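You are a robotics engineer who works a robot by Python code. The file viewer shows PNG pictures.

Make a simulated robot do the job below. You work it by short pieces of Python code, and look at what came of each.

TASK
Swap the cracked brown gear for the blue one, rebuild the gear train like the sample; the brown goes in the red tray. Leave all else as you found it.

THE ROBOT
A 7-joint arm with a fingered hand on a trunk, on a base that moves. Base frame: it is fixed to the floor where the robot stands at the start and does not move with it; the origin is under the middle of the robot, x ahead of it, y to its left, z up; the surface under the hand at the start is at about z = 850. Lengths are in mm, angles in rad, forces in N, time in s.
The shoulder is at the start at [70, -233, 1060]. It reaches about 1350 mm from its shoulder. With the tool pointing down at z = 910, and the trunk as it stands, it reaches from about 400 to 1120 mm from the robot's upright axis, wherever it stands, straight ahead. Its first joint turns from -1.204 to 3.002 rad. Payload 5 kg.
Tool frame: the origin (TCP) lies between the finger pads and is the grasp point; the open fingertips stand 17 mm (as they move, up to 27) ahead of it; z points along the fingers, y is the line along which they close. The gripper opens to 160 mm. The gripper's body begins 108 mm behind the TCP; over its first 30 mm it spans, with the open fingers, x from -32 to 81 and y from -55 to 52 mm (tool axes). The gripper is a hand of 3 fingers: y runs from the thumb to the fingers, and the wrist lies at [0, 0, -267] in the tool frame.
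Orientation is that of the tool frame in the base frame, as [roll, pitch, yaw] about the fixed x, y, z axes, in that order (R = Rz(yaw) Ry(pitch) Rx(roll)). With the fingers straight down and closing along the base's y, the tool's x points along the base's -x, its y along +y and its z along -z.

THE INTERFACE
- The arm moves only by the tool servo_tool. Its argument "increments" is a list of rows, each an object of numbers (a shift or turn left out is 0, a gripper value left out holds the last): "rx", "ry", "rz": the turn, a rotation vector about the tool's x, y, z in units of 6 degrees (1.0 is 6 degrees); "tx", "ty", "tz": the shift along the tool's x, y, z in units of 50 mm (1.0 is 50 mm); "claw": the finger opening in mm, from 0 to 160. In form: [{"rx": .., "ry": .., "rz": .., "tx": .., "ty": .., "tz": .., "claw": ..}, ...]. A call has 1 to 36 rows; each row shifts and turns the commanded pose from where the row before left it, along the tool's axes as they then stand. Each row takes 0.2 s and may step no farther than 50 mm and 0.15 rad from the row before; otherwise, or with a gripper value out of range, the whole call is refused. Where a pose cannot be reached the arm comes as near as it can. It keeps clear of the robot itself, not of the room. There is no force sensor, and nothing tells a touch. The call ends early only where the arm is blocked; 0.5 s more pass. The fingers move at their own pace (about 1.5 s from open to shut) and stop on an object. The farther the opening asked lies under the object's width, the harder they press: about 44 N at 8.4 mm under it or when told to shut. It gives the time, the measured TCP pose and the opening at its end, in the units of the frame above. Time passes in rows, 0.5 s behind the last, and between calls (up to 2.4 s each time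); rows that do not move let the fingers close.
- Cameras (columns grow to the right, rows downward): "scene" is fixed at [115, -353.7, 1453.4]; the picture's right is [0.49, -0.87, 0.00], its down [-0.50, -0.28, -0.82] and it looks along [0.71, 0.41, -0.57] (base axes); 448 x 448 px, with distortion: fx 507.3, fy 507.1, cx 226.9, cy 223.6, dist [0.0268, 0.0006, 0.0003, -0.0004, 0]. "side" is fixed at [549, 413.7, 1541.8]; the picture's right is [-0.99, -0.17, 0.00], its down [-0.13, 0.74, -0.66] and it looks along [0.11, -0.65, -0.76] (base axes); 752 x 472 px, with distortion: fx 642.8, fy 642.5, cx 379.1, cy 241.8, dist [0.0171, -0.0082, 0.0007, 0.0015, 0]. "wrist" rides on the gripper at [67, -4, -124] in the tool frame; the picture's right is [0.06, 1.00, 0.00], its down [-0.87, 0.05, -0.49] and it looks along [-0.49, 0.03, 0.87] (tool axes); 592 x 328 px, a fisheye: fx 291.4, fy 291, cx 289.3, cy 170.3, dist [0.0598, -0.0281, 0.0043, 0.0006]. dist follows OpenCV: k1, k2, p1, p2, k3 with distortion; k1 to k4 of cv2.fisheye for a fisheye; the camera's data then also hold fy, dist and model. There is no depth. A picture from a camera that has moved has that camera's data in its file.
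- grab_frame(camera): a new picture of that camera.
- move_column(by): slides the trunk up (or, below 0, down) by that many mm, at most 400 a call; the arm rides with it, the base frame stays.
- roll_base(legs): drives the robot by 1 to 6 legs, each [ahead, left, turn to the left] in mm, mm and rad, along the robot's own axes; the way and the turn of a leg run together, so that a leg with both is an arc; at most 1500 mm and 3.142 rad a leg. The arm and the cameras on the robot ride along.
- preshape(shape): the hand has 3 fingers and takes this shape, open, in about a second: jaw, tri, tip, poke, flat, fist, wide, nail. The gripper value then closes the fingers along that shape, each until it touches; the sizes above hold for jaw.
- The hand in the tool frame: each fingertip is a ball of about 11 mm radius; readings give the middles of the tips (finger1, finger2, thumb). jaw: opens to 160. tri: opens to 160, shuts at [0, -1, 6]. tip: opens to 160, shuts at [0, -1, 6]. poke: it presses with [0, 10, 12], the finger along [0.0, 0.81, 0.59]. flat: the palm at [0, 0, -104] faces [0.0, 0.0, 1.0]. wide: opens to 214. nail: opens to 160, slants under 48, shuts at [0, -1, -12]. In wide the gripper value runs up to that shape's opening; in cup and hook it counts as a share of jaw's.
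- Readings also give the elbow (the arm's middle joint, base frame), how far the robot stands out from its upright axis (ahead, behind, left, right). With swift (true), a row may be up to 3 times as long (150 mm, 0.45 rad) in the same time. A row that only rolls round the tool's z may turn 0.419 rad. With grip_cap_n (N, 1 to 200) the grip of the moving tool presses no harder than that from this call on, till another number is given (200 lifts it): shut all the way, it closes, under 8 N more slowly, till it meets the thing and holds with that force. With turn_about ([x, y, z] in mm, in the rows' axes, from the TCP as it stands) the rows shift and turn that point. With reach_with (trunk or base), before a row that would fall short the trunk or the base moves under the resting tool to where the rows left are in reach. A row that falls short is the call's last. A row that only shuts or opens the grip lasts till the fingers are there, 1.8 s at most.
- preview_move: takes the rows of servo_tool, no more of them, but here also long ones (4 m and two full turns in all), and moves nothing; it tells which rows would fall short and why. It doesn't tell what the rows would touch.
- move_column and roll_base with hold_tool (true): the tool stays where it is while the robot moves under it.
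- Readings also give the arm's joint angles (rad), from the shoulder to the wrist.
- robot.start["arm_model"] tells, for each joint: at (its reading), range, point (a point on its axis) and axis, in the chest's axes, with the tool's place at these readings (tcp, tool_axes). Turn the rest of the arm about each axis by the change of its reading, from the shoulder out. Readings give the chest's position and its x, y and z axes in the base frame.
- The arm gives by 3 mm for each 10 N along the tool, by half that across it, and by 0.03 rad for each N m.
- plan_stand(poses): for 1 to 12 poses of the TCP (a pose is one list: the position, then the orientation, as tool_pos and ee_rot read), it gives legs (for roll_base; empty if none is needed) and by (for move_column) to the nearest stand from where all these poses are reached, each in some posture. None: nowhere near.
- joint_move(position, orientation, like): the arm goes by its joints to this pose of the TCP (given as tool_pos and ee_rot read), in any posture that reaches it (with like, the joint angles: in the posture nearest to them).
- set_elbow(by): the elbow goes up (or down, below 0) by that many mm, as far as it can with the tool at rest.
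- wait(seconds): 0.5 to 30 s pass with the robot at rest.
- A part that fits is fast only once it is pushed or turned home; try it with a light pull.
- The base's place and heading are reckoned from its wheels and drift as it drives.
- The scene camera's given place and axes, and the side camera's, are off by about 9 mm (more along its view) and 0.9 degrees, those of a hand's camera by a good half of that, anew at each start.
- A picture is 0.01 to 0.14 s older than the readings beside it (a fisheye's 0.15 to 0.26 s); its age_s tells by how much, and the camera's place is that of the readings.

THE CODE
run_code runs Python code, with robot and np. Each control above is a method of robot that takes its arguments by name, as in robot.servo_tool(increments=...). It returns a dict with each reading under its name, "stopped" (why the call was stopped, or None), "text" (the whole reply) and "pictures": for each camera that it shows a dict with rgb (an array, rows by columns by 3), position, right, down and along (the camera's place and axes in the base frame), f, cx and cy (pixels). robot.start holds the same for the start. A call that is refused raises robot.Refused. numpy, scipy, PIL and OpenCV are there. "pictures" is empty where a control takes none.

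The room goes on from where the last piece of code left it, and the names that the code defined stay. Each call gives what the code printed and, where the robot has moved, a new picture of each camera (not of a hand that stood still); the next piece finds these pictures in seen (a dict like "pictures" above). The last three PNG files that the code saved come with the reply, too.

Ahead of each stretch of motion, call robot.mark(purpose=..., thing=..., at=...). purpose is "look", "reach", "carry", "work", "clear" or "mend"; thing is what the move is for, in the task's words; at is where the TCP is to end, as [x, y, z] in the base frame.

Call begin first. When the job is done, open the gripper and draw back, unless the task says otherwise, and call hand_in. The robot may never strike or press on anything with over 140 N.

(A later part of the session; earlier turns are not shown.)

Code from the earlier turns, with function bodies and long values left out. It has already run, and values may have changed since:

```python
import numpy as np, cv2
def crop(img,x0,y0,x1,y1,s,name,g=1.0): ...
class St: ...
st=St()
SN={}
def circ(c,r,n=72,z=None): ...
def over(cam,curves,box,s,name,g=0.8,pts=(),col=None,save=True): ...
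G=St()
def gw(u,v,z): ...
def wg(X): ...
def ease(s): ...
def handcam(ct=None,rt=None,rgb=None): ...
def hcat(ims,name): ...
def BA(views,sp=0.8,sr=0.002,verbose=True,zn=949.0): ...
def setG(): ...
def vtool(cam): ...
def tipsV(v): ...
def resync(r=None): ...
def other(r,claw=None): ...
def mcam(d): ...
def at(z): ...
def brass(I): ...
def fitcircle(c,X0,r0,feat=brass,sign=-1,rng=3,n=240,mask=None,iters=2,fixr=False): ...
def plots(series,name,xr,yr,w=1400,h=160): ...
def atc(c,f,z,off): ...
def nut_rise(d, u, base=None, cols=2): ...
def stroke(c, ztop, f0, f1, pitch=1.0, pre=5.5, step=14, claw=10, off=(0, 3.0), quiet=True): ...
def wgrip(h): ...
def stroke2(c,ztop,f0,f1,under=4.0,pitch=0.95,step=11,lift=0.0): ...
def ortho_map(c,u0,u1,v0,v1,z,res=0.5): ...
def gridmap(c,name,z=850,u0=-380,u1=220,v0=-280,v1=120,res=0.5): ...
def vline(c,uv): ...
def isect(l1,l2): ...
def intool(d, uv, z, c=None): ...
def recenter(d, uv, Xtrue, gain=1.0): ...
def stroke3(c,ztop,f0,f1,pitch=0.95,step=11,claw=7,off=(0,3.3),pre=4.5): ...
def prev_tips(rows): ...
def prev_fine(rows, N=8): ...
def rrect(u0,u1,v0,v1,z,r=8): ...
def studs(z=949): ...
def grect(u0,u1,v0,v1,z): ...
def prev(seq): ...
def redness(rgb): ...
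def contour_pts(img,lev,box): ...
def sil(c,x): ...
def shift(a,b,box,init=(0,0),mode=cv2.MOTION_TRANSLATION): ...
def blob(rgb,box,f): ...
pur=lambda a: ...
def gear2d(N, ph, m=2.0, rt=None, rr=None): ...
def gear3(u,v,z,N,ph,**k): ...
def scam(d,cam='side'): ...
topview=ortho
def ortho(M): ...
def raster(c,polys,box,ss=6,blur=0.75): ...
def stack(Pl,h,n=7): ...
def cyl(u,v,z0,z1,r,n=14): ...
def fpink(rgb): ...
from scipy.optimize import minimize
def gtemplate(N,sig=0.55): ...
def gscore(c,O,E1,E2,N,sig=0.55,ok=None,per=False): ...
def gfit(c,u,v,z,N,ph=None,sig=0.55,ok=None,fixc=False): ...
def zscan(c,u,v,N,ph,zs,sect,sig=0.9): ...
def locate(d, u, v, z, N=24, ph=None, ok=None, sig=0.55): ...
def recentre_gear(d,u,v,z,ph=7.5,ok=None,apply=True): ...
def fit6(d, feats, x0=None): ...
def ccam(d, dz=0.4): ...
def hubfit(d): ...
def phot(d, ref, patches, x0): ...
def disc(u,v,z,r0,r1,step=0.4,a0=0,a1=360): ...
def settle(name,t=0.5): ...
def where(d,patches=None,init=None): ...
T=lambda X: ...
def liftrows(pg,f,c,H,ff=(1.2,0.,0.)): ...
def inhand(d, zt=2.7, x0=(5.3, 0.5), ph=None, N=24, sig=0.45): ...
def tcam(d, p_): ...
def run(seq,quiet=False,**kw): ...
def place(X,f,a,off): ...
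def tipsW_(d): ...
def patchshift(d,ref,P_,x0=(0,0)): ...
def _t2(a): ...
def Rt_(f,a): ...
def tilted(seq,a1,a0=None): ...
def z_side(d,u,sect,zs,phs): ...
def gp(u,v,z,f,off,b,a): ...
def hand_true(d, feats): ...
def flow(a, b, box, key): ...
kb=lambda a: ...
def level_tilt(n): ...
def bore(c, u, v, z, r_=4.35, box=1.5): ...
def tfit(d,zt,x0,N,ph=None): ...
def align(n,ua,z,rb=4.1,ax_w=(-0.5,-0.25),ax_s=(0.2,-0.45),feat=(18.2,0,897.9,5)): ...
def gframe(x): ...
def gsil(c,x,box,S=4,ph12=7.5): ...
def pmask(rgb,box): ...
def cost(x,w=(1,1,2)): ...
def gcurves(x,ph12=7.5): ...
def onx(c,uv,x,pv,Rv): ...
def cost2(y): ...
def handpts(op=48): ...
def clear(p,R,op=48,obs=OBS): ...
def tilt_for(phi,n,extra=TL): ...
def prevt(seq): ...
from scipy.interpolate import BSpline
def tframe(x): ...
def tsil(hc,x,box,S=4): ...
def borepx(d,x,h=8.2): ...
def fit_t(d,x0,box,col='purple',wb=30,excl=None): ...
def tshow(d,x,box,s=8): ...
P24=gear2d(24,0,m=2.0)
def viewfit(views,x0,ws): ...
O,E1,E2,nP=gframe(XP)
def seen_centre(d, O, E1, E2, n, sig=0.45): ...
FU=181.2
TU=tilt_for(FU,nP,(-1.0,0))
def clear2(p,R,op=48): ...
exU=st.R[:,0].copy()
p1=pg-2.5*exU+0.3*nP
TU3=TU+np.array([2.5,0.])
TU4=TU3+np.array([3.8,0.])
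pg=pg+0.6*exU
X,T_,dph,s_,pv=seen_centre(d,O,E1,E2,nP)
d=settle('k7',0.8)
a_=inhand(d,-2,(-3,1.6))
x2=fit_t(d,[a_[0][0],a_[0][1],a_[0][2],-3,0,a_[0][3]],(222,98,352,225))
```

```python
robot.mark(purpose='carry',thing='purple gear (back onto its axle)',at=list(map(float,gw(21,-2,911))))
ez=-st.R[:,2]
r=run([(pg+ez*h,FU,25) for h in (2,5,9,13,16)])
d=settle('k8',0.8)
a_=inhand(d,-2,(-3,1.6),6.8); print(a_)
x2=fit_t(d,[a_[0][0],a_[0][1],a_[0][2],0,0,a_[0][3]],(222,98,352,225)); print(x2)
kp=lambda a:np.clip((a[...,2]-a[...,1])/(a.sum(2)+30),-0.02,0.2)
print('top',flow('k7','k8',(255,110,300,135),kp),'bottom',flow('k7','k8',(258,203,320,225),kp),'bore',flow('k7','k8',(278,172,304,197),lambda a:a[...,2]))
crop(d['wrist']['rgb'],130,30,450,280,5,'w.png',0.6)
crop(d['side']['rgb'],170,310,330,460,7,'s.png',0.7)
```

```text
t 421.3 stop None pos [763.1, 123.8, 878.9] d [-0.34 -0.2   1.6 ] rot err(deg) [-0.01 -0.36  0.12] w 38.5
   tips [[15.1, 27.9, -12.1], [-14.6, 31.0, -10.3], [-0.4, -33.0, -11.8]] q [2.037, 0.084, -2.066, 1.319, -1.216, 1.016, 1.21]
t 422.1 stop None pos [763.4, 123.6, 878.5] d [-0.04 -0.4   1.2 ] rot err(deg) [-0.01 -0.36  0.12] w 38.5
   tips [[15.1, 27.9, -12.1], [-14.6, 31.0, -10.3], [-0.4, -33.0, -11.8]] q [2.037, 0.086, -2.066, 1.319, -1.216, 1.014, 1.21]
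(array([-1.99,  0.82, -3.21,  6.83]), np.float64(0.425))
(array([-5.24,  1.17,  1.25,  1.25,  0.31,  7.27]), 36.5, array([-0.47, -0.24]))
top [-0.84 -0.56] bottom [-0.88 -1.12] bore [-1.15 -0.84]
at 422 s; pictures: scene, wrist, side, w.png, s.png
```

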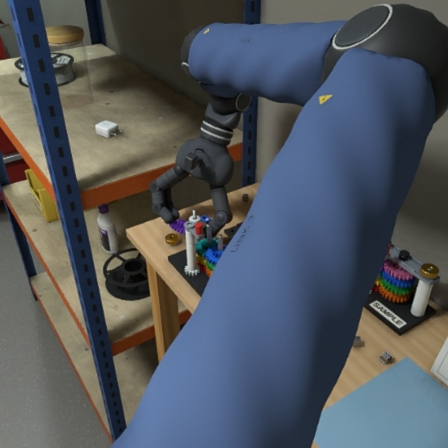

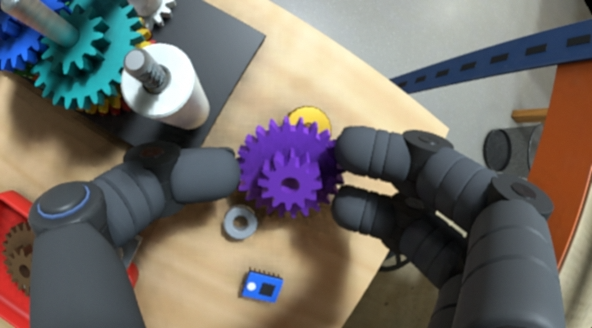

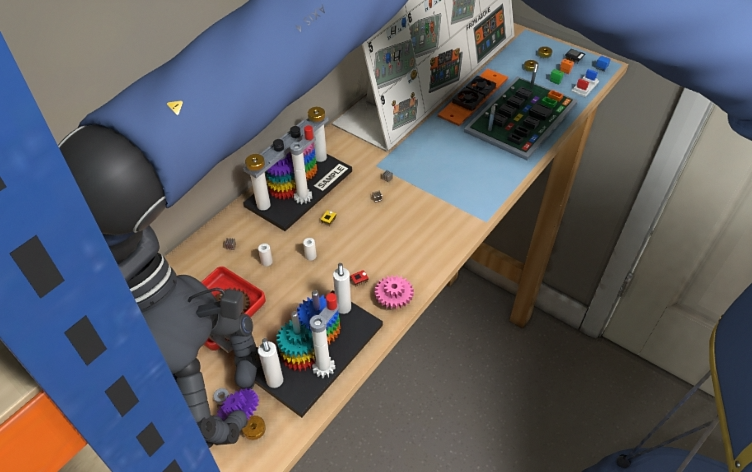

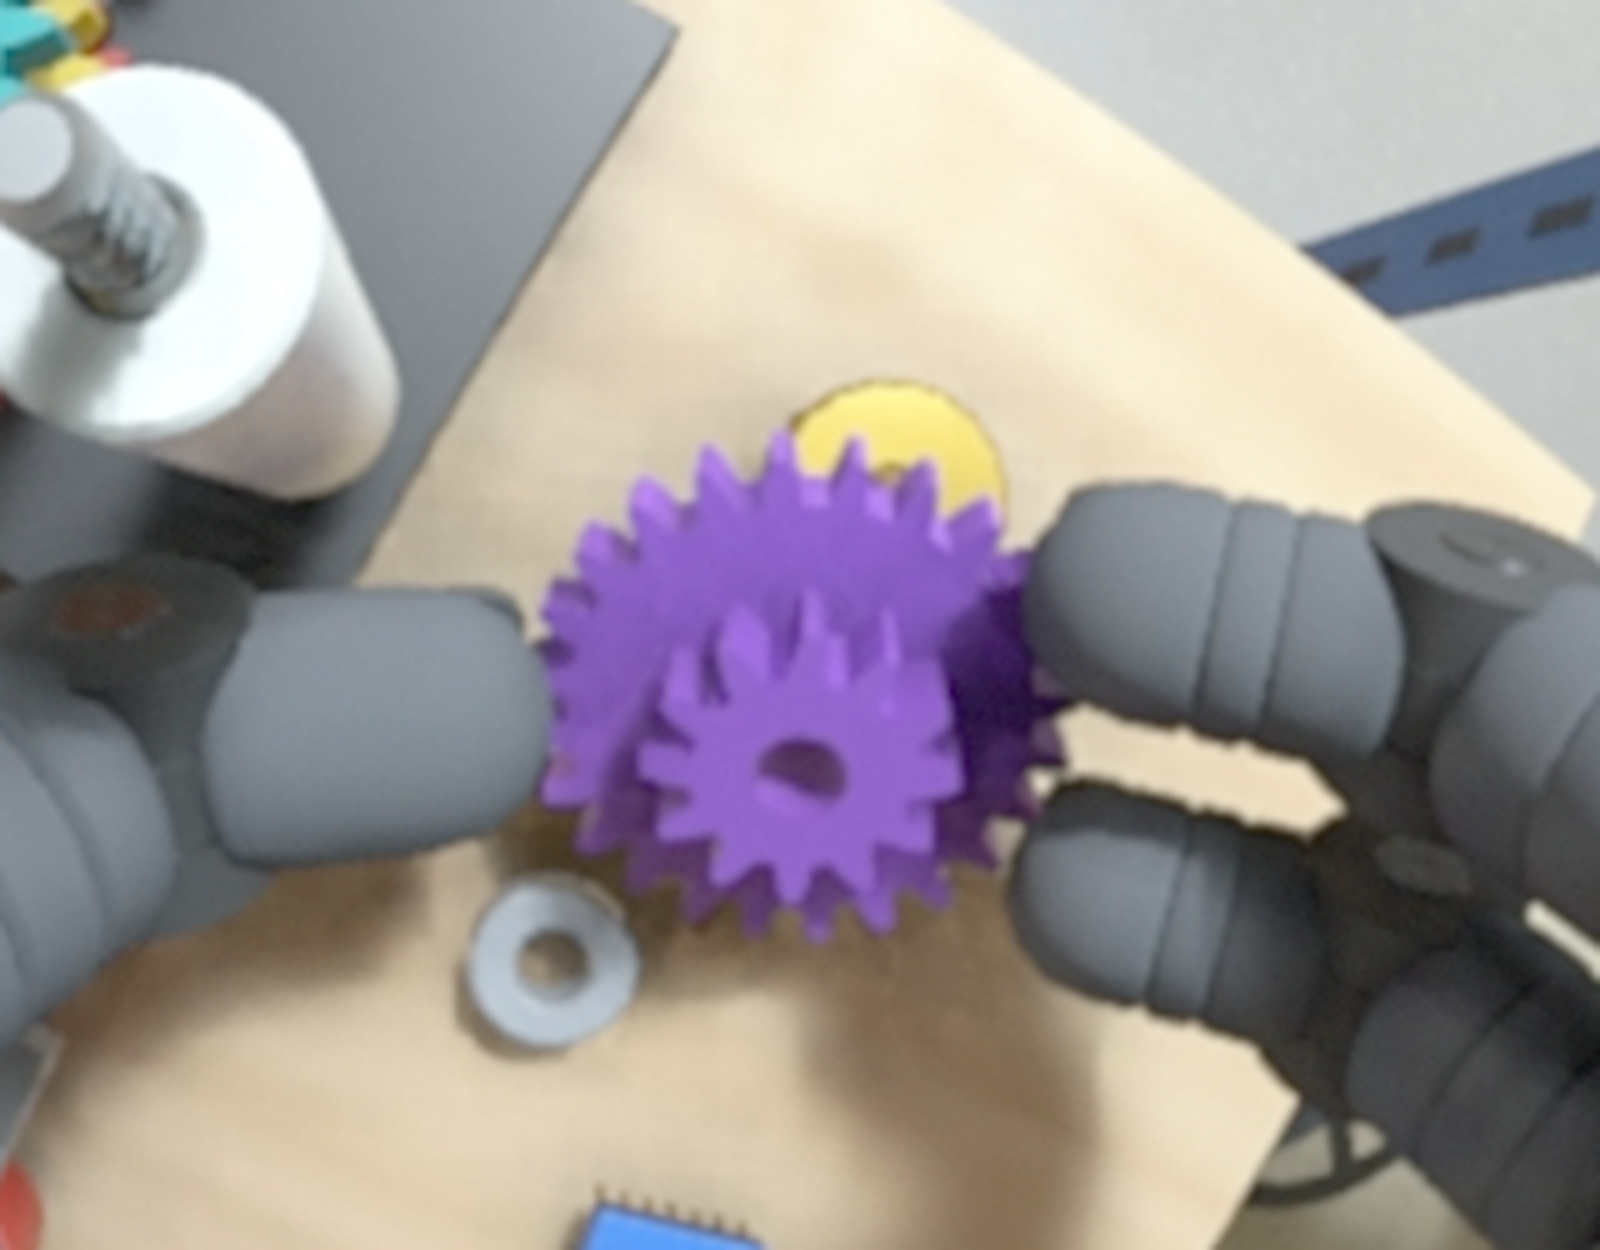

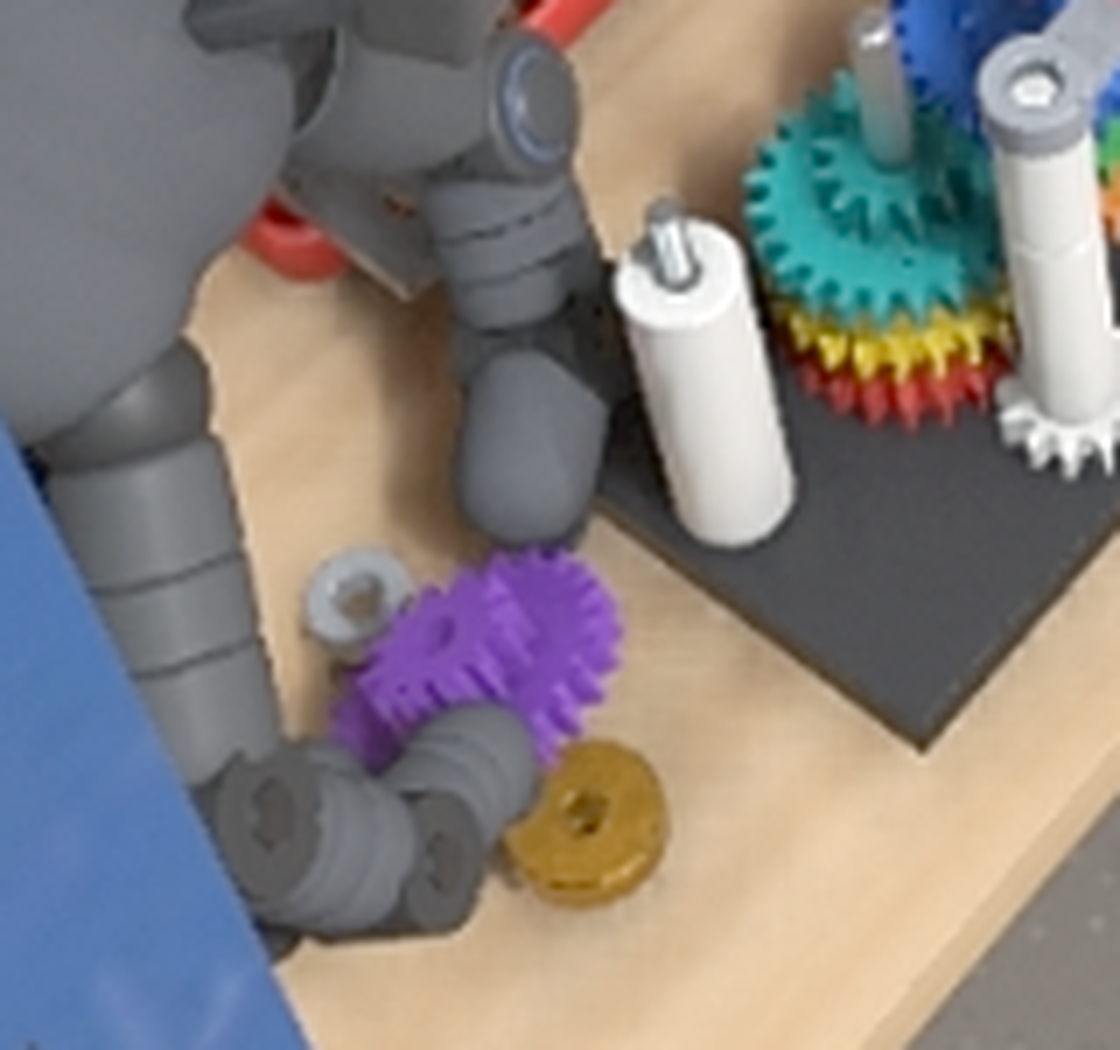

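```python
d=settle('k9',1.0)
fl=[flow('k8','k9',(255,110,300,135),kp),flow('k8','k9',(258,203,320,225),kp),flow('k8','k9',(278,172,304,197),lambda a:a[...,2])]; print(fl)
F1=386.2; TP=np.array([-1.4,0.0]); OFFU=np.array([-3.3,1.0,-1.3]); b1=np.array([-0.8,0.6,1.3])
pH=gp(18.2,-1.2,956,F1,OFFU,b1,TP)
p0=st.p.copy(); f0=st.phi; T0=np.array(st.tilt,float); n0=-st.R[:,2]
ctrl=np.array([p0,p0+85*n0,gw(85,-45,995),pH-8*G.v+[0,0,45],pH+[0,0,9]-1.5*G.v])
sp=BSpline([0,0,0,0,.5,1,1,1,1],ctrl,3); N_=26; seq=[]
for s in np.arange(1,N_+1)/N_:
    k=float(ease(np.clip((s-0.12)/0.8,0,1))); f=f0+(F1-f0)*k
    kk=float(ease(np.clip((s-0.1)/0.45,0,1))); n_=n0*(1-kk)+np.array([0,0,1.])*kk; n_/=np.linalg.norm(n_)
    a=tilt_for(f,n_,TP*kk) if kk<1 else TP
    seq.append((sp(0.35*s+0.65*float(ease(s))),f,25,a))
seq+=[(pH+[0,0,3]-0.4*G.v,F1,25,TP),(pH,F1,25,TP)]
worst=99
for r_ in seq:
    R_=Rt_(r_[1],r_[3]); cl=clear2(r_[0]+b1,R_,39); k=min(cl,key=cl.get); g=wg(r_[0]+b1+R_@OFFU)
    print(np.round(g),round(r_[1]),np.round(r_[3]),k,round(cl[k],1)); worst=min(worst,cl[k])
print(max(abs(a[1]-b[1]) for a,b in zip(seq[:-1],seq[1:])))
```

```text
t 423.1 stop None pos [763.4, 123.6, 878.5] d [-0.04 -0.4   1.2 ] rot err(deg) [-0.01 -0.36  0.12] w 38.5
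   tips [[15.1, 27.9, -12.1], [-14.6, 31.0, -10.3], [-0.4, -33.0, -11.8]] q [2.037, 0.086, -2.066, 1.319, -1.216, 1.014, 1.21]
[array([-0.,  0.]), array([-0.01,  0.01]), array([-0.01, -0.01])]
[123.  -8. 891.] 181 [-11.  24.] pillarA 13.7
[123. -14. 903.] 181 [-11.  24.] pillarA 18.7
[122. -20. 914.] 181 [-11.  24.] pillarA 23.1
[121. -25. 926.] 186 [-12.  22.] shelf 27.0
[119. -29. 937.] 193 [-13.  18.] shelf 32.5
[117. -32. 947.] 201 [-14.  15.] shelf 40.3
[114. -34. 956.] 210 [-14.  11.] studA 43.0
[110. -36. 964.] 220 [-14.   7.] studA 39.1
[106. -36. 970.] 230 [-12.   3.] studA 35.3
[101. -36. 976.] 241 [-10.   1.] studA 33.6
[ 95. -35. 981.] 253 [-7. -1.] studA 34.5
[ 88. -34. 985.] 265 [-5. -1.] studA 37.9
[ 81. -31. 988.] 277 [-3. -1.] studA 38.7
[ 73. -29. 991.] 290 [-2. -0.] studA 39.4
[ 66. -26. 993.] 302 [-1.  0.] knob 42.2
[ 58. -23. 994.] 314 [-1.  0.] knob 39.3
[ 51. -21. 995.] 326 [-1.  0.] knob 40.5
[ 44. -18. 995.] 337 [-1.  0.] knob 41.8
[ 37. -15. 994.] 347 [-1.  0.] knob 41.5
[ 32. -13. 992.] 357 [-1.  0.] studA 41.0
[ 27. -11. 989.] 366 [-1.  0.] studA 39.4
[ 24.  -9. 985.] 374 [-1.  0.] studA 38.4
[ 21.  -7. 981.] 381 [-1.  0.] crank 30.7
[ 19.  -5. 976.] 386 [-1.  0.] crank 23.6
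[ 18.  -4. 971.] 386 [-1.  0.] crank 18.4
[ 18.  -3. 965.] 386 [-1.  0.] crank 13.7
[ 18.  -2. 959.] 386 [-1.  0.] crank 9.6
[ 18.  -1. 956.] 386 [-1.  0.] crank 8.1
12.31291069958445
at 423 s; pictures: scene, wrist, side
```

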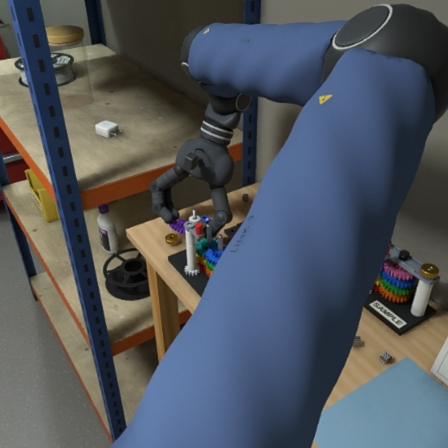

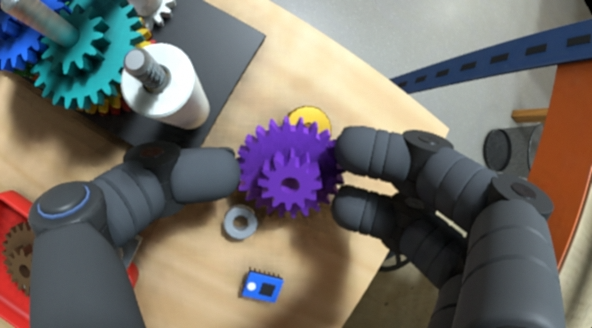

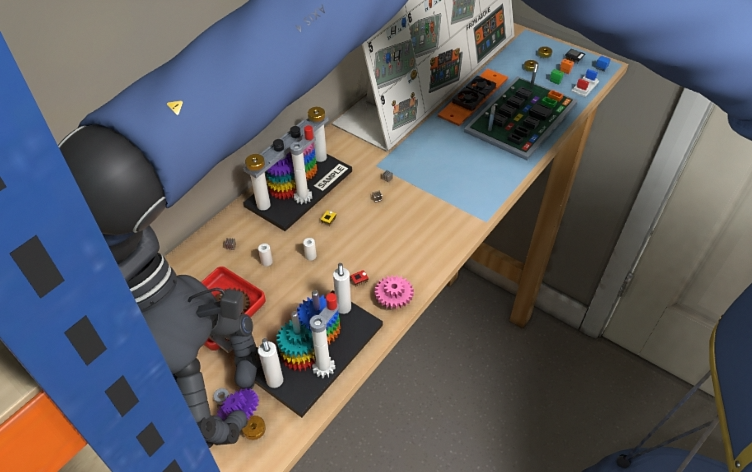

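```python
seq2=seq[:-3]+[(pH+[0,0,11.5]-1.0*G.v,F1,25,TP),(pH+[0,0,10]-0.3*G.v,F1,25,TP)]
r=run(seq2,swift=True)
d=settle('l0',0.7)
a_=inhand(d,-2,(-3,1.0),6.8); print(a_)
x2=fit_t(d,[a_[0][0],a_[0][1],a_[0][2],0,0,a_[0][3]],(222,98,352,225)); print(x2)
crop(d['wrist']['rgb'],130,30,450,310,5,'w.png',0.6)
crop(d['side']['rgb'],230,250,390,400,7,'s.png',0.7)
```

```text
t 428.9 stop None pos [721.3, 31.1, 963.4] d [-0.44 -3.4   0.  ] rot err(deg) [ 0.02 -0.25  0.08] w 38.1
   tips [[15.1, 27.9, -12.1], [-14.8, 31.0, -12.5], [-0.4, -33.0, -11.8]] q [2.452, 0.152, -2.258, 1.787, -0.911, 0.726, -2.028]
t 429.6 stop None pos [721.3, 31.1, 963.5] d [-0.44 -3.4   0.1 ] rot err(deg) [ 0.02 -0.25  0.08] w 38.1
   tips [[15.1, 27.9, -12.1], [-14.8, 31.0, -12.5], [-0.4, -33.0, -11.8]] q [2.452, 0.152, -2.258, 1.787, -0.911, 0.726, -2.028]
(array([-5.2 ,  0.53,  0.91,  7.45]), np.float64(0.513))
(array([-5.99,  0.57,  0.9 , -2.58,  2.44,  7.35]), 113.9, array([-0.37,  1.08]))
at 430 s; pictures: scene, wrist, side, w.png, s.png
```

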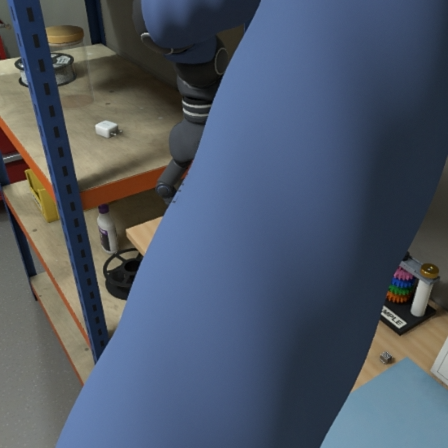

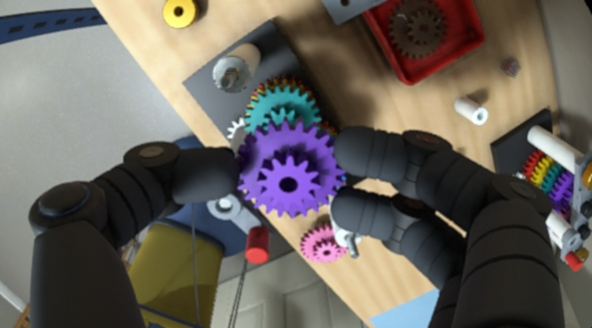

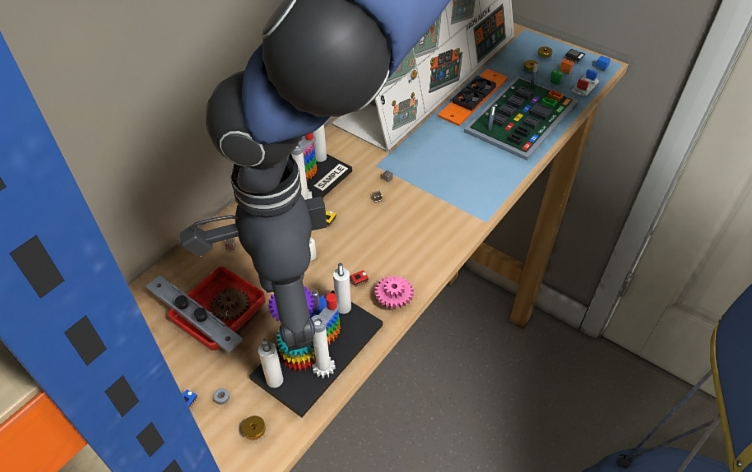

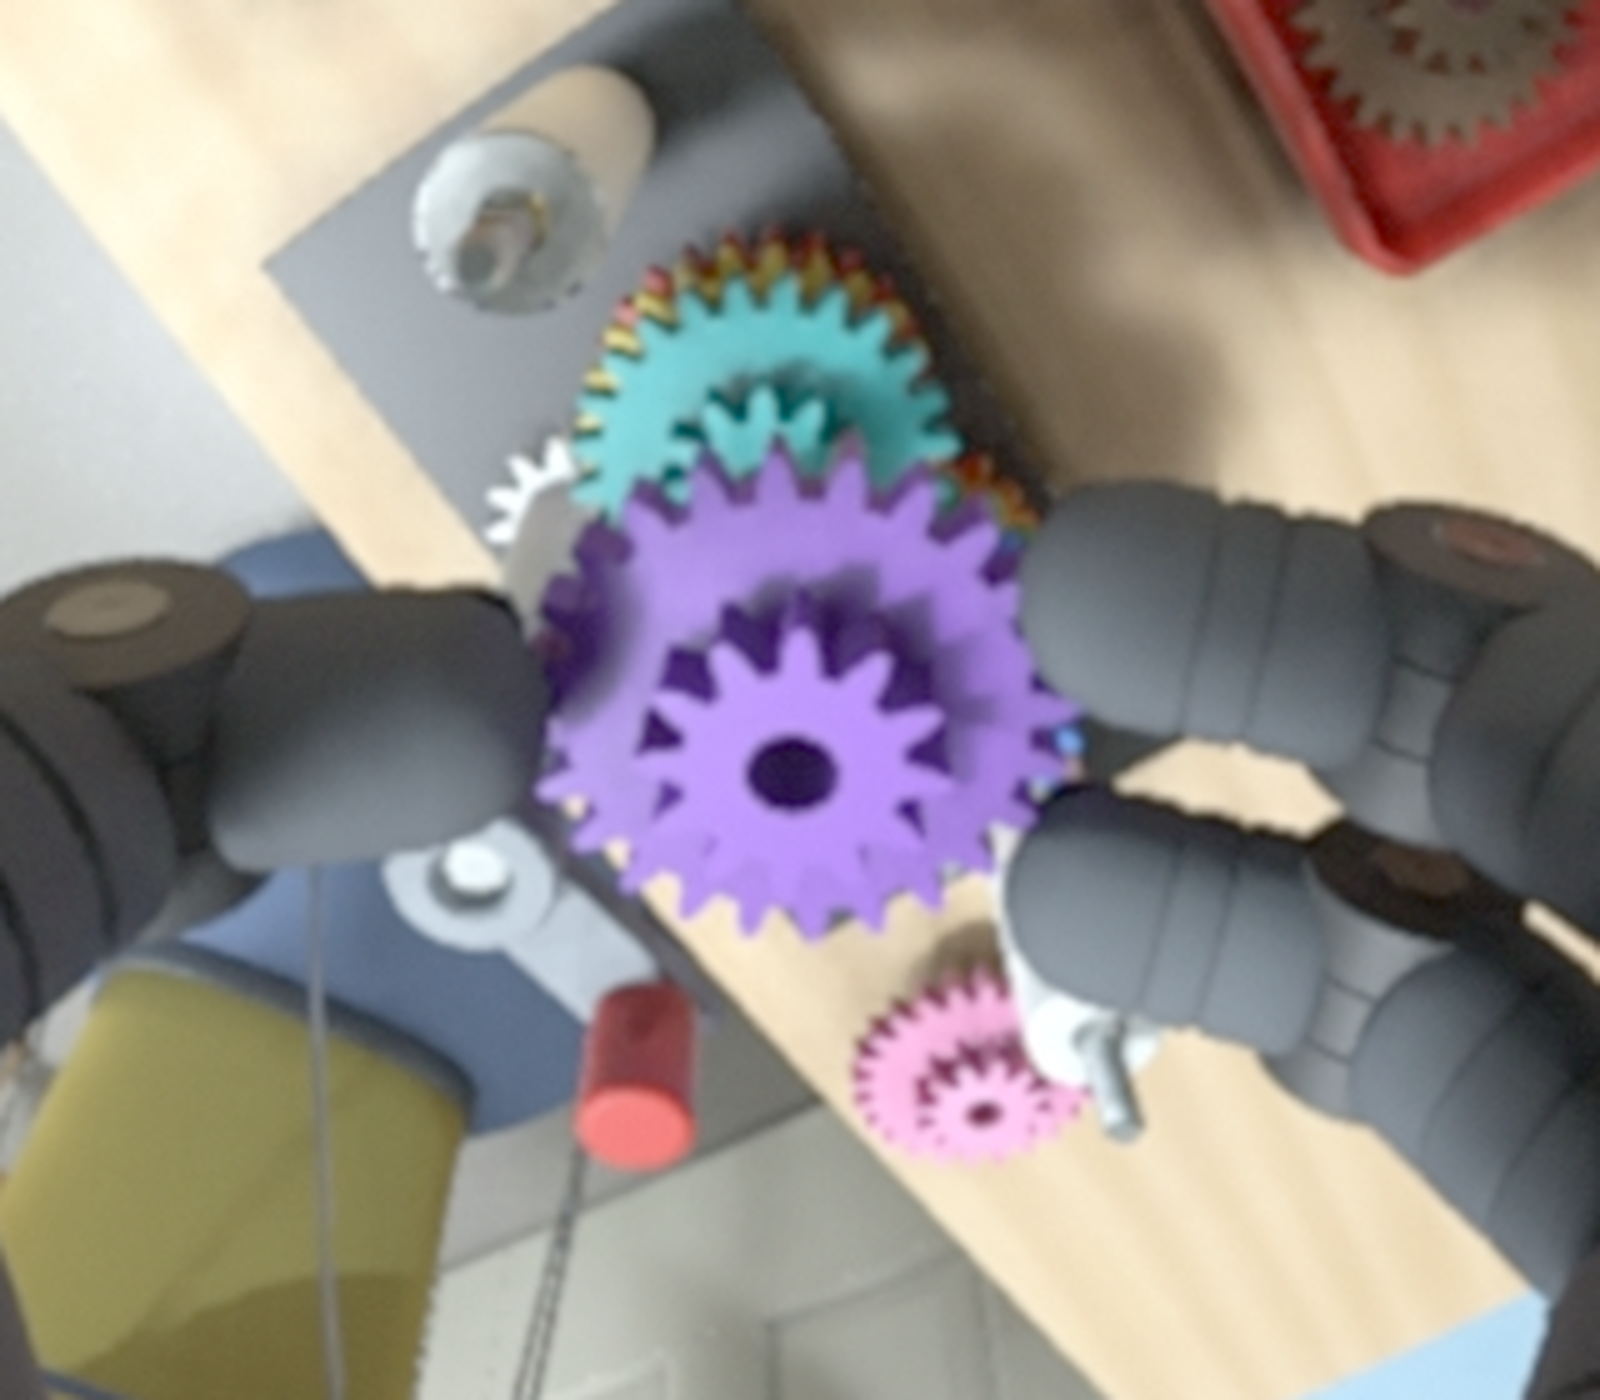

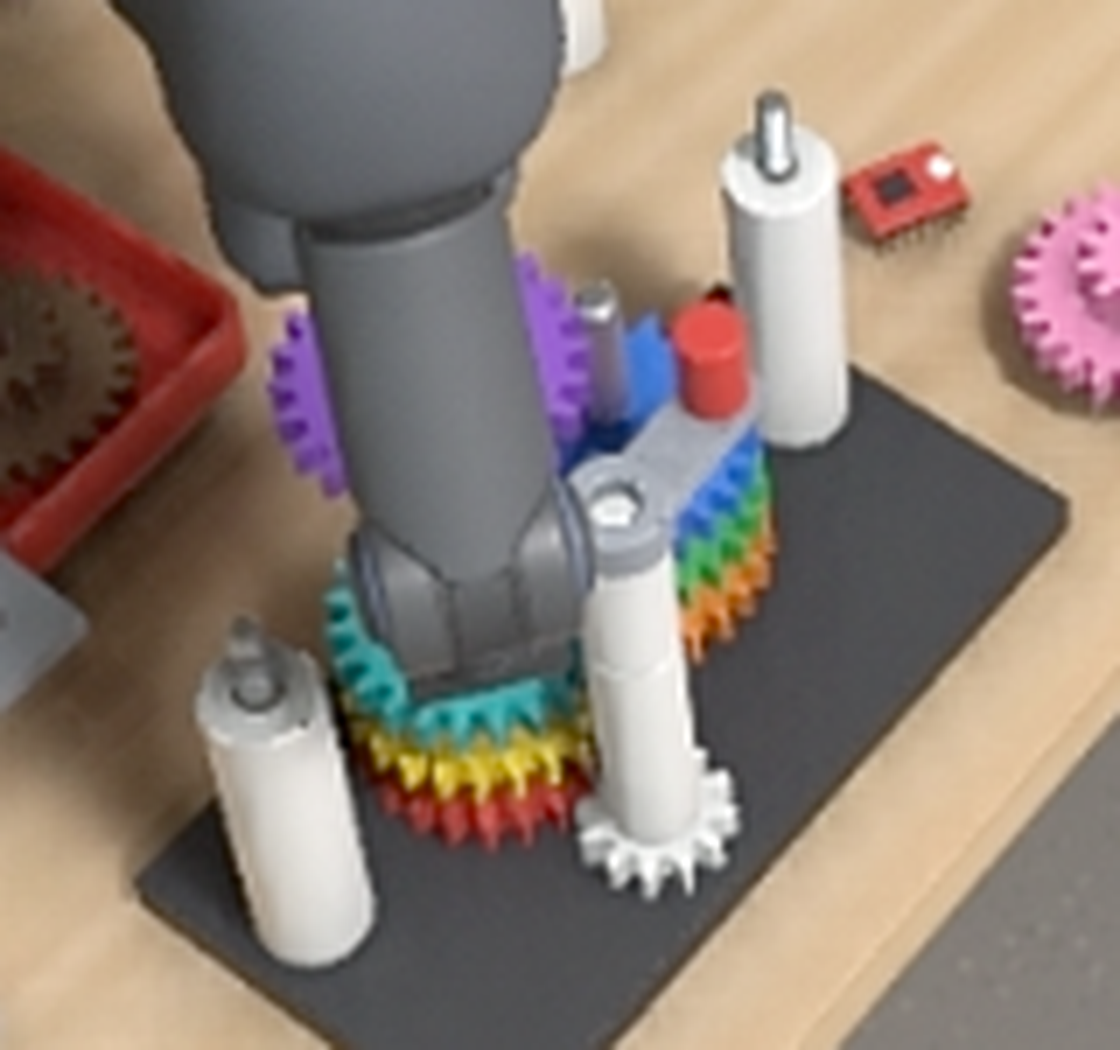

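```python
def sect(ph,*rs):
    ang=ph+(np.arange(24)+.5)*15; ok=np.zeros(24,bool)
    for a,b in rs: ok|=((ang-a)%360)<(b-a)
    return ok
def hand_teal(d,ph=4.3,rs=((-100,40),)):
    c=mcam(d); x,s_=gfit(c,18.2,0,897.9,24,ph,0.5,sect(ph,*rs)); return vtool(c)[0]+gw(18.2,0,0)-gw(x[0],x[1],0),x,s_
ims=[]
for n,zs,ph in (('g7',(941,942,943,944),12.9),('l0',(964,965,966,967),0.6)):
    d=SN[n]; pv,x,s_=hand_teal(d); c=tcam(d,pv); sc=scam(d); print(n,pv,pv-d['cmd'][0],x,s_)
    for z in zs:
        a=gfit(c,18.2,0,z,24,ph,0.45); b=gfit(sc,18.2,0,z,24,ph,0.9,sect(ph,(-85,-5),(135,200)))
        print('  ',z,a,b,gfit(c,18.2,0,z+8.2,12,None,0.45) if n=='l0' else '')
    ims+=[topview(c,17.6,36.7,12,959,0.06,0.8,curves=[circ(gw(17.6,36.7,959),9),circ(gw(17.6,36.7,959),4.3)]),topview(c,65.8,0,12,930,0.06,0.8,curves=[circ(gw(65.82,0,930),10),circ(gw(65.82,0,949),2.2)])]
hcat(ims,'t.png')
print(tfit(SN['l0'],-1.3,(-3.5,0.6),24),tfit(SN['l0'],-9.5,(-4.,0.6),12))
```

```text
g7 [720.18  33.58 940.68] [-1.66 -0.62 -0.12] [20.34  0.02  2.76] 0.528
   941 (array([15.95,  0.16, 12.87]), np.float64(0.509)) (array([18.08, -0.46, 13.05]), np.float64(0.599)) 
   942 (array([16.52, -0.1 , 12.88]), np.float64(0.513)) (array([18.52,  0.07, 13.05]), np.float64(0.599)) 
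   943 (array([17.09, -0.34, 12.92]), np.float64(0.509)) (array([18.94,  0.62, 13.04]), np.float64(0.598)) 
   944 (array([17.67, -0.59, 12.95]), np.float64(0.496)) (array([19.4 ,  1.16, 13.06]), np.float64(0.598)) 
l0 [721.64  34.01 963.91] [-0.1  -0.49  0.51] [18.44  0.2   5.02] 0.789
   964 (array([16.74, -1.36,  0.26]), np.float64(0.486)) (array([18.39, -2.3 ,  1.12]), np.float64(0.434)) (array([16.73, -0.9 , 22.49]), np.float64(0.62))
   965 (array([17.18, -1.6 ,  0.31]), np.float64(0.474)) (array([18.89, -1.73,  1.12]), np.float64(0.435)) (array([17.26, -1.18, 22.46]), np.float64(0.596))
   966 (array([17.63, -1.84,  0.37]), np.float64(0.456)) (array([19.37, -1.14,  1.09]), np.float64(0.435)) (array([17.79, -1.43, 22.38]), np.float64(0.571))
   967 (array([18.06, -2.06,  0.45]), np.float64(0.432)) (array([19.81, -0.57,  1.11]), np.float64(0.435)) (array([18.32, -1.68, 22.26]), np.float64(0.546))
(array([-4.04,  0.41,  7.41]), 0.5) (array([-4.25,  0.28,  0.01]), 0.6)
at 430 s; pictures: t.png
```

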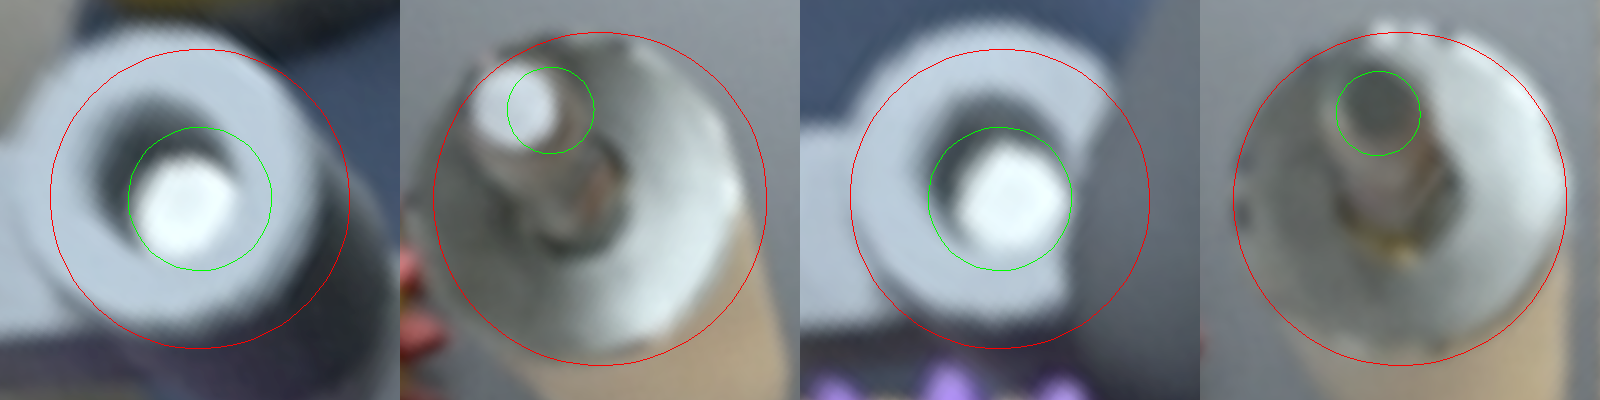

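```python
def fit_top(d,x0,wp=1.0,ph12=7.5,fixz=False):
    hc=handcam(rgb=d['wrist']['rgb'])
    def sc_(x):
        x=np.array(x); 
        if fixz: x[2]=x0[2]
        O,E1,E2,n=tframe(x); a=np.radians(ph12); F1_=np.cos(a)*E1+np.sin(a)*E2; F2_=-np.sin(a)*E1+np.cos(a)*E2
        return gscore(hc,O,E1,E2,24,0.4)+wp*gscore(hc,O+8.2*n,F1_,F2_,12,0.4)
    x=np.array(x0,float)
    for it in range(2):
        o_=minimize(lambda x:-sc_(x),x,method='Nelder-Mead',options=dict(initial_simplex=np.vstack([x,x+np.diag([.5,.5,1,2,2,1])]),xatol=0.02,fatol=1e-5)); x=o_.x
    return np.round(x,2),round(-o_.fun,3)
for n in ('k2','k6','k8','l0'): print(n,fit_top(SN[n],[-3.5,1,{'k2':3,'k6':-2.4}.get(n,-1.3),0,0,7.3],ph12=-7.5))
print('blue j1',fit_top(SN['j1'],[1.4,-.6,-2.4,1,0,8.3],ph12=-7.5))
print('blue j6',fit_top(SN['j6'],[2,2,-1.7,1,0,6],ph12=-7.5),'j8',fit_top(SN['j8'],[2,2,-1.7,1,0,6],ph12=-7.5))
print('brown i1',fit_top(SN['i1'],[5,1.2,4.5,0,0,0.1],ph12=7.5))
xx=[-3.6,0.7,-1.3,1,0,7.3]
hcat([tshow(SN[n],xx,(228,108,352,228),8) for n in ('k9','l0')],'w.png')
```

```text
k2 (array([-3.49,  2.31,  2.33,  2.44,  0.16,  8.28]), np.float64(1.151))
k6 (array([-2.66,  1.56, -3.05, -4.12, -0.91,  7.  ]), np.float64(0.938))
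k8 (array([-2.48,  0.93, -3.47,  1.34,  1.29,  7.64]), np.float64(0.994))
l0 (array([-5.41,  0.57,  0.89, -1.41,  0.82,  7.04]), np.float64(1.152))
blue j1 (array([ 0.99, -0.58, -1.84,  1.27,  1.56,  8.49]), np.float64(1.203))
blue j6 (array([ 0.38,  2.15, -0.33,  1.46,  3.87,  6.06]), np.float64(1.346)) j8 (array([ 0.42,  2.19, -0.46,  1.13,  3.28,  6.1 ]), np.float64(1.359))
brown i1 (array([ 4.1 ,  1.09,  4.68,  0.1 ,  1.08, -0.12]), np.float64(1.285))
at 430 s; pictures: w.png
```

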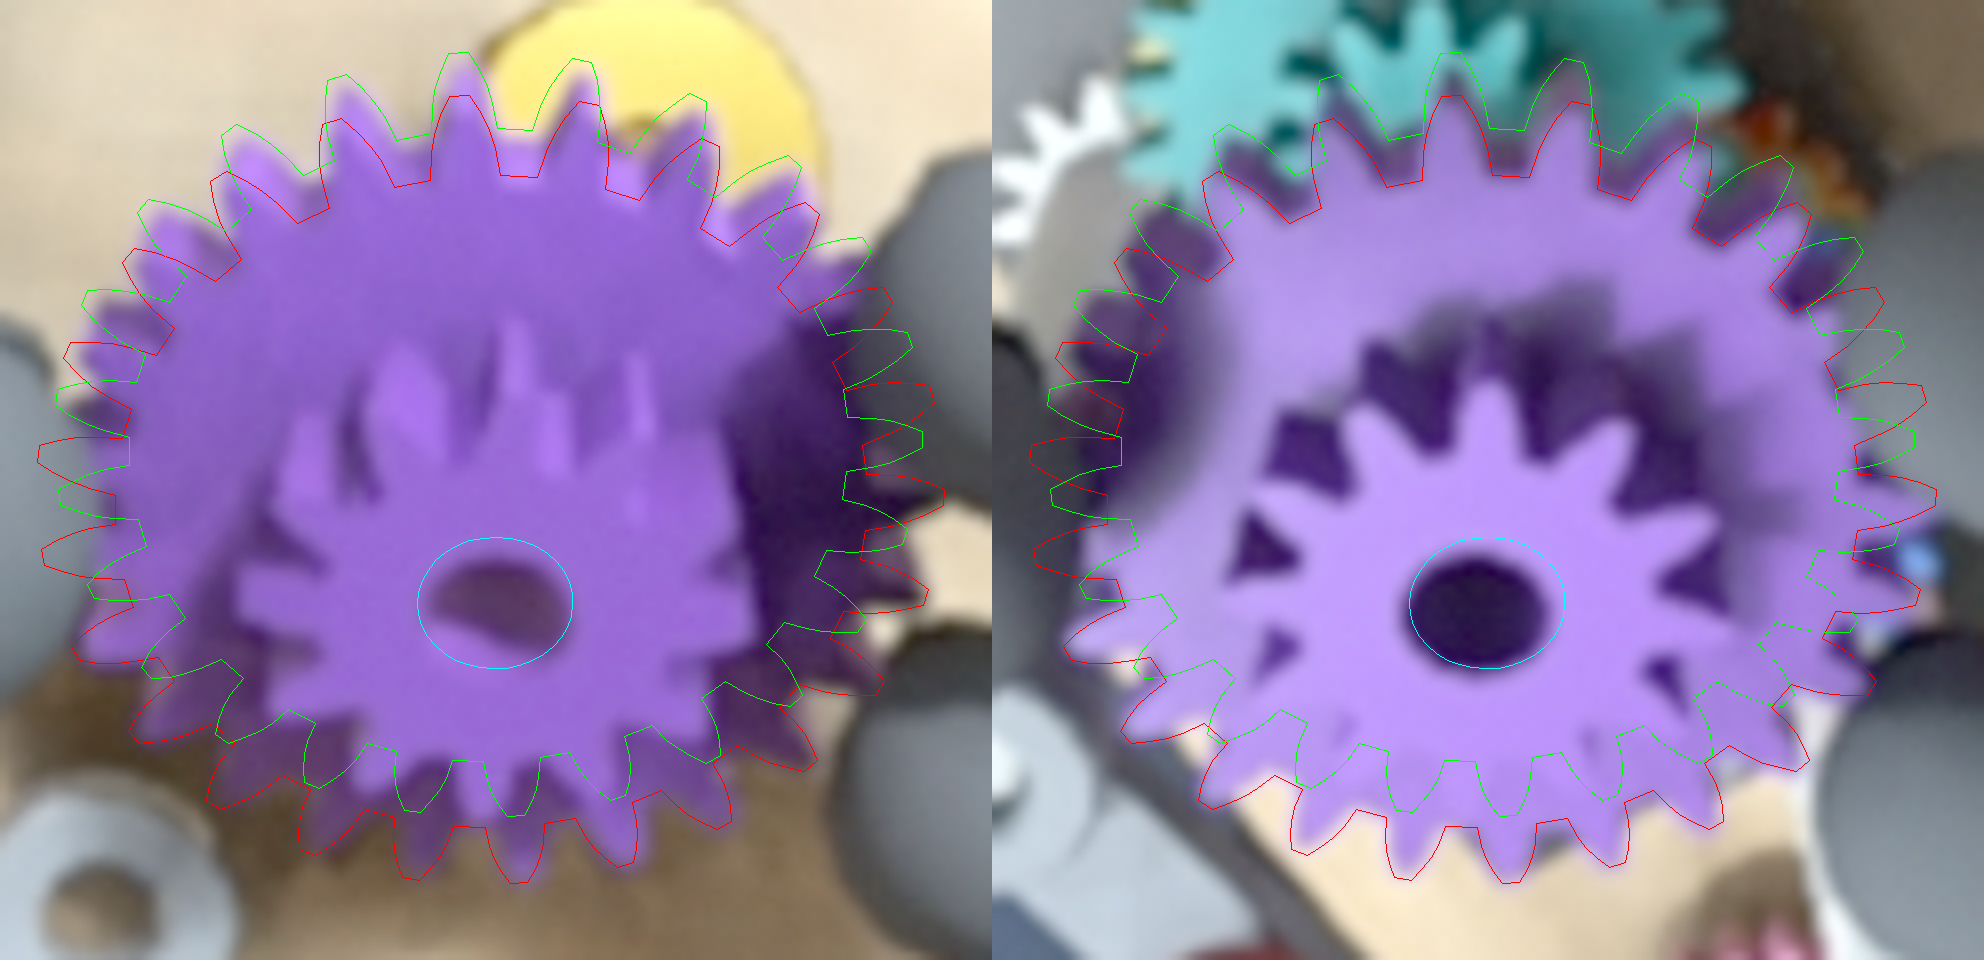

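```python
d=SN['l0']; sc=scam(d); box=(262,278,322,328)
pv,x,s_=hand_teal(d); Rv=vtool(mcam(d))[1]
def wcurves(xt,pv,Rv):
    O_,E1_,E2_,n_=tframe(xt); f=lambda P_,z:pv+(O_+np.outer(P_[:,0],E1_)+np.outer(P_[:,1],E2_)+z*n_)@Rv.T
    return [f(P24,0),f(P24,-7)]
ims=[]
for xt in ([-4.9,0.57,0,-1.4,-0.5,7.1],[-2.9,0.5,-3.5,-1.4,-0.5,7.1]):
    print(wg(pv+Rv@np.array(xt[:3]))); ims.append(over(sc,wcurves(xt,pv,Rv),box,16,'x.png',0.7,save=False))
hcat(ims,'s.png')
d7=SN['g7']
over(scam(d7),[gear3(18.2,0,941.5,24,13),gear3(18.2,0,934.5,24,13)],(264,292,324,342),16,'w.png',0.7)
```

```text
[ 16.53  -1.32 963.9 ]
[ 18.22  -2.38 967.41]
at 430 s; pictures: s.png, w.png
```

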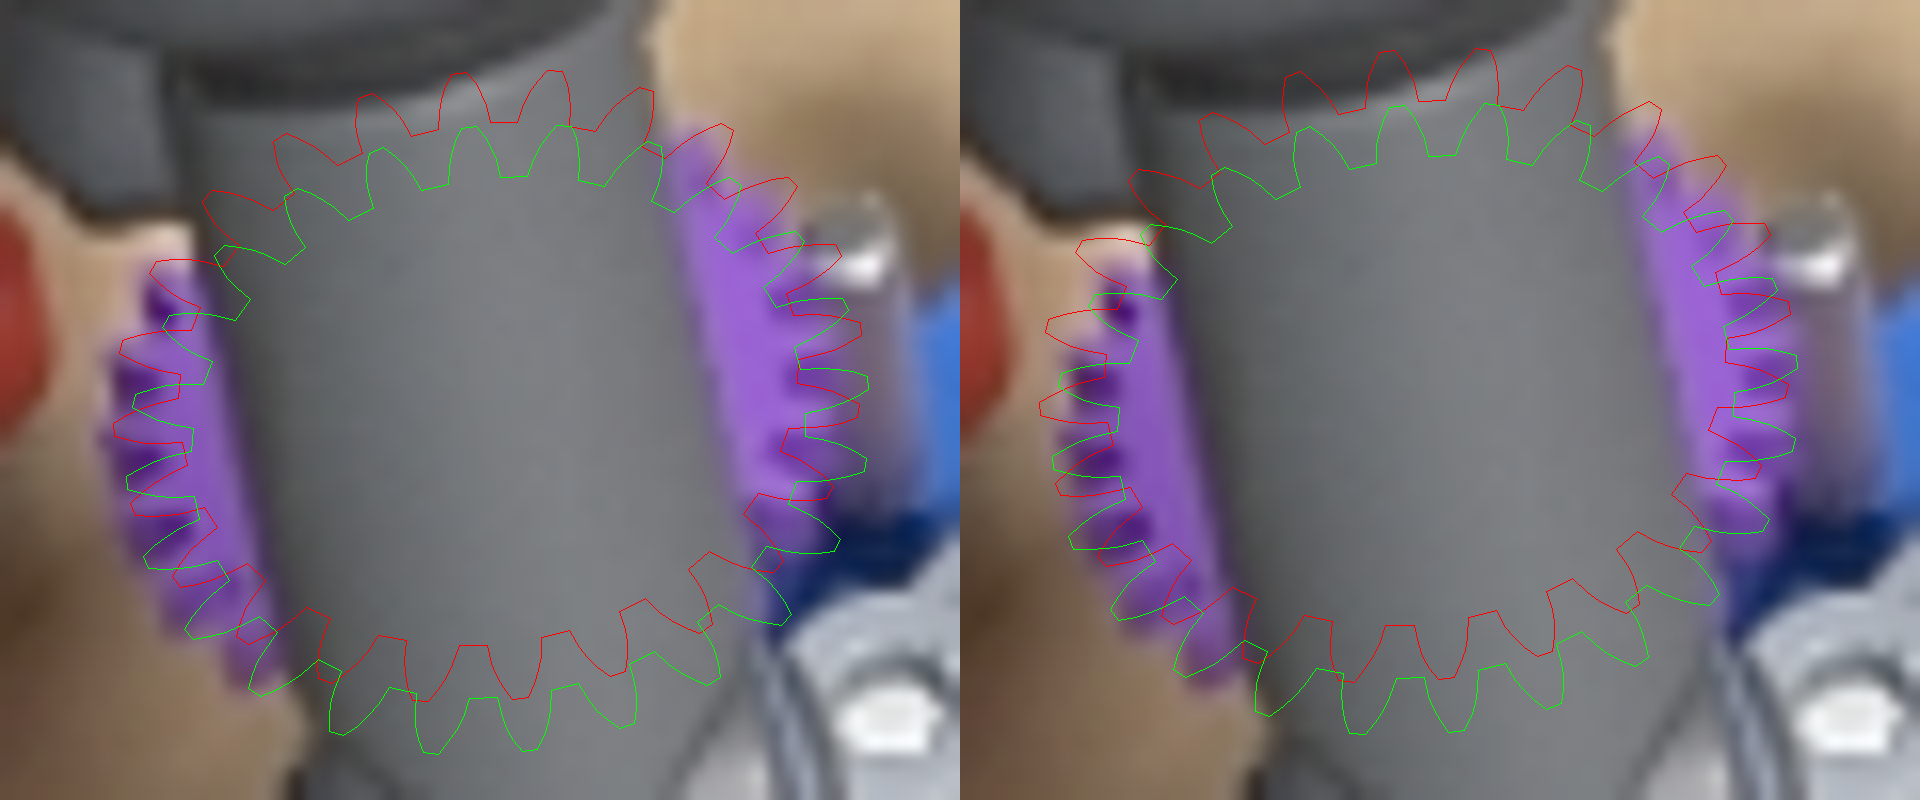

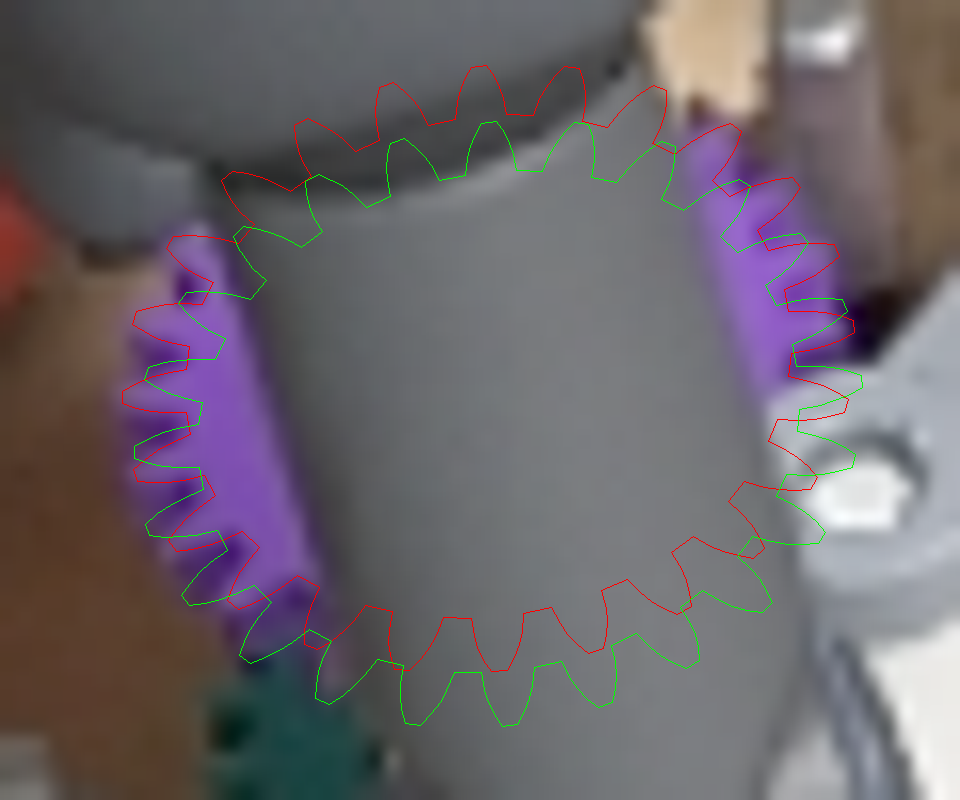

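```python
OFFU=np.array([-4.3,0.55,-0.3]); TP2=np.array([1.0,0.3]); F1=385.5
g0=st.p+st.R@OFFU; dv=1.0*G.u+1.45*G.v
seq=[]
for k,z in ((.5,2),(.85,5),(1,8.5),(1,11)):
    a=TP+(TP2-TP)*k; f=386.2+(F1-386.2)*k; seq.append((place(g0+dv*k-[0,0,z],f,a,OFFU),f,25,a))
r=run(seq)
d=settle('l1',0.6)
pv,x,s_=hand_teal(d); Rv=vtool(mcam(d))[1]; c=tcam(d,pv); print(pv,pv-st.p,x,s_)
xt=fit_top(d,[-5,0.6,0.5,-1.4,0.8,7.1],ph12=-7.5); print(xt)
sc=scam(d)
for z in (952,953,954): print(z,gfit(c,18.2,0,z,24,0.2,0.45),bore(c,18.2,0,z+8.2,4.1,2.5),gfit(sc,18.2,0,z,24,0.5,0.9,sect(0.5,(-85,-5),(150,200))))
hcat([topview(c,17.6,36.7,12,959,0.06,0.8,curves=[circ(gw(17.6,36.7,959),9),circ(gw(17.6,36.7,959),4.3)]),topview(c,65.8,0,12,930,0.06,0.8,curves=[circ(gw(65.82,0,930),10),circ(gw(65.82,0,949),2.2)]),over(sc,[gear3(18.2,0,953,24,0.2),gear3(18.2,0,946,24,0.2)],(264,285,324,335),16,'w.png',0.7,save=False)],'t.png')
crop(d['wrist']['rgb'],130,30,450,310,5,'w.png',0.6)
```

```text
t 430.7 stop None pos [720.1, 34.7, 951.7] d [-0.84 -1.3  -0.7 ] rot err(deg) [-0.05  0.04  0.42] w 38.1
   tips [[15.1, 27.9, -12.1], [-14.8, 31.0, -12.5], [-0.4, -33.0, -11.8]] q [2.426, 0.18, -2.246, 1.798, -0.888, 0.71, -2.007]
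t 431.3 stop None pos [720.1, 34.7, 951.8] d [-0.84 -1.3  -0.6 ] rot err(deg) [-0.05  0.04  0.42] w 38.1
   tips [[15.1, 27.9, -12.1], [-14.8, 31.0, -12.5], [-0.4, -33.0, -11.8]] q [2.426, 0.18, -2.246, 1.798, -0.888, 0.71, -2.009]
[719.92  36.45 952.49] [-1.02  0.46  0.09] [18.24 -0.03  5.31] 0.633
(array([-5.68,  0.59,  1.29, -1.59,  0.71,  6.9 ]), np.float64(1.211))
952 (array([17.94,  1.39,  0.39]), np.float64(0.536)) (array([17.55,  1.84]), np.float64(15.8)) (array([18.56,  0.48, -0.27]), np.float64(0.504))
953 (array([18.42,  1.1 ,  0.41]), np.float64(0.52)) (array([18.05,  1.49]), np.float64(15.8)) (array([19.02,  1.  , -0.22]), np.float64(0.503))
954 (array([18.91,  0.8 ,  0.46]), np.float64(0.495)) (array([18.56,  1.13]), np.float64(15.7)) (array([19.46,  1.56, -0.21]), np.float64(0.501))
at 431 s; pictures: scene, wrist, side, t.png, w.png
```

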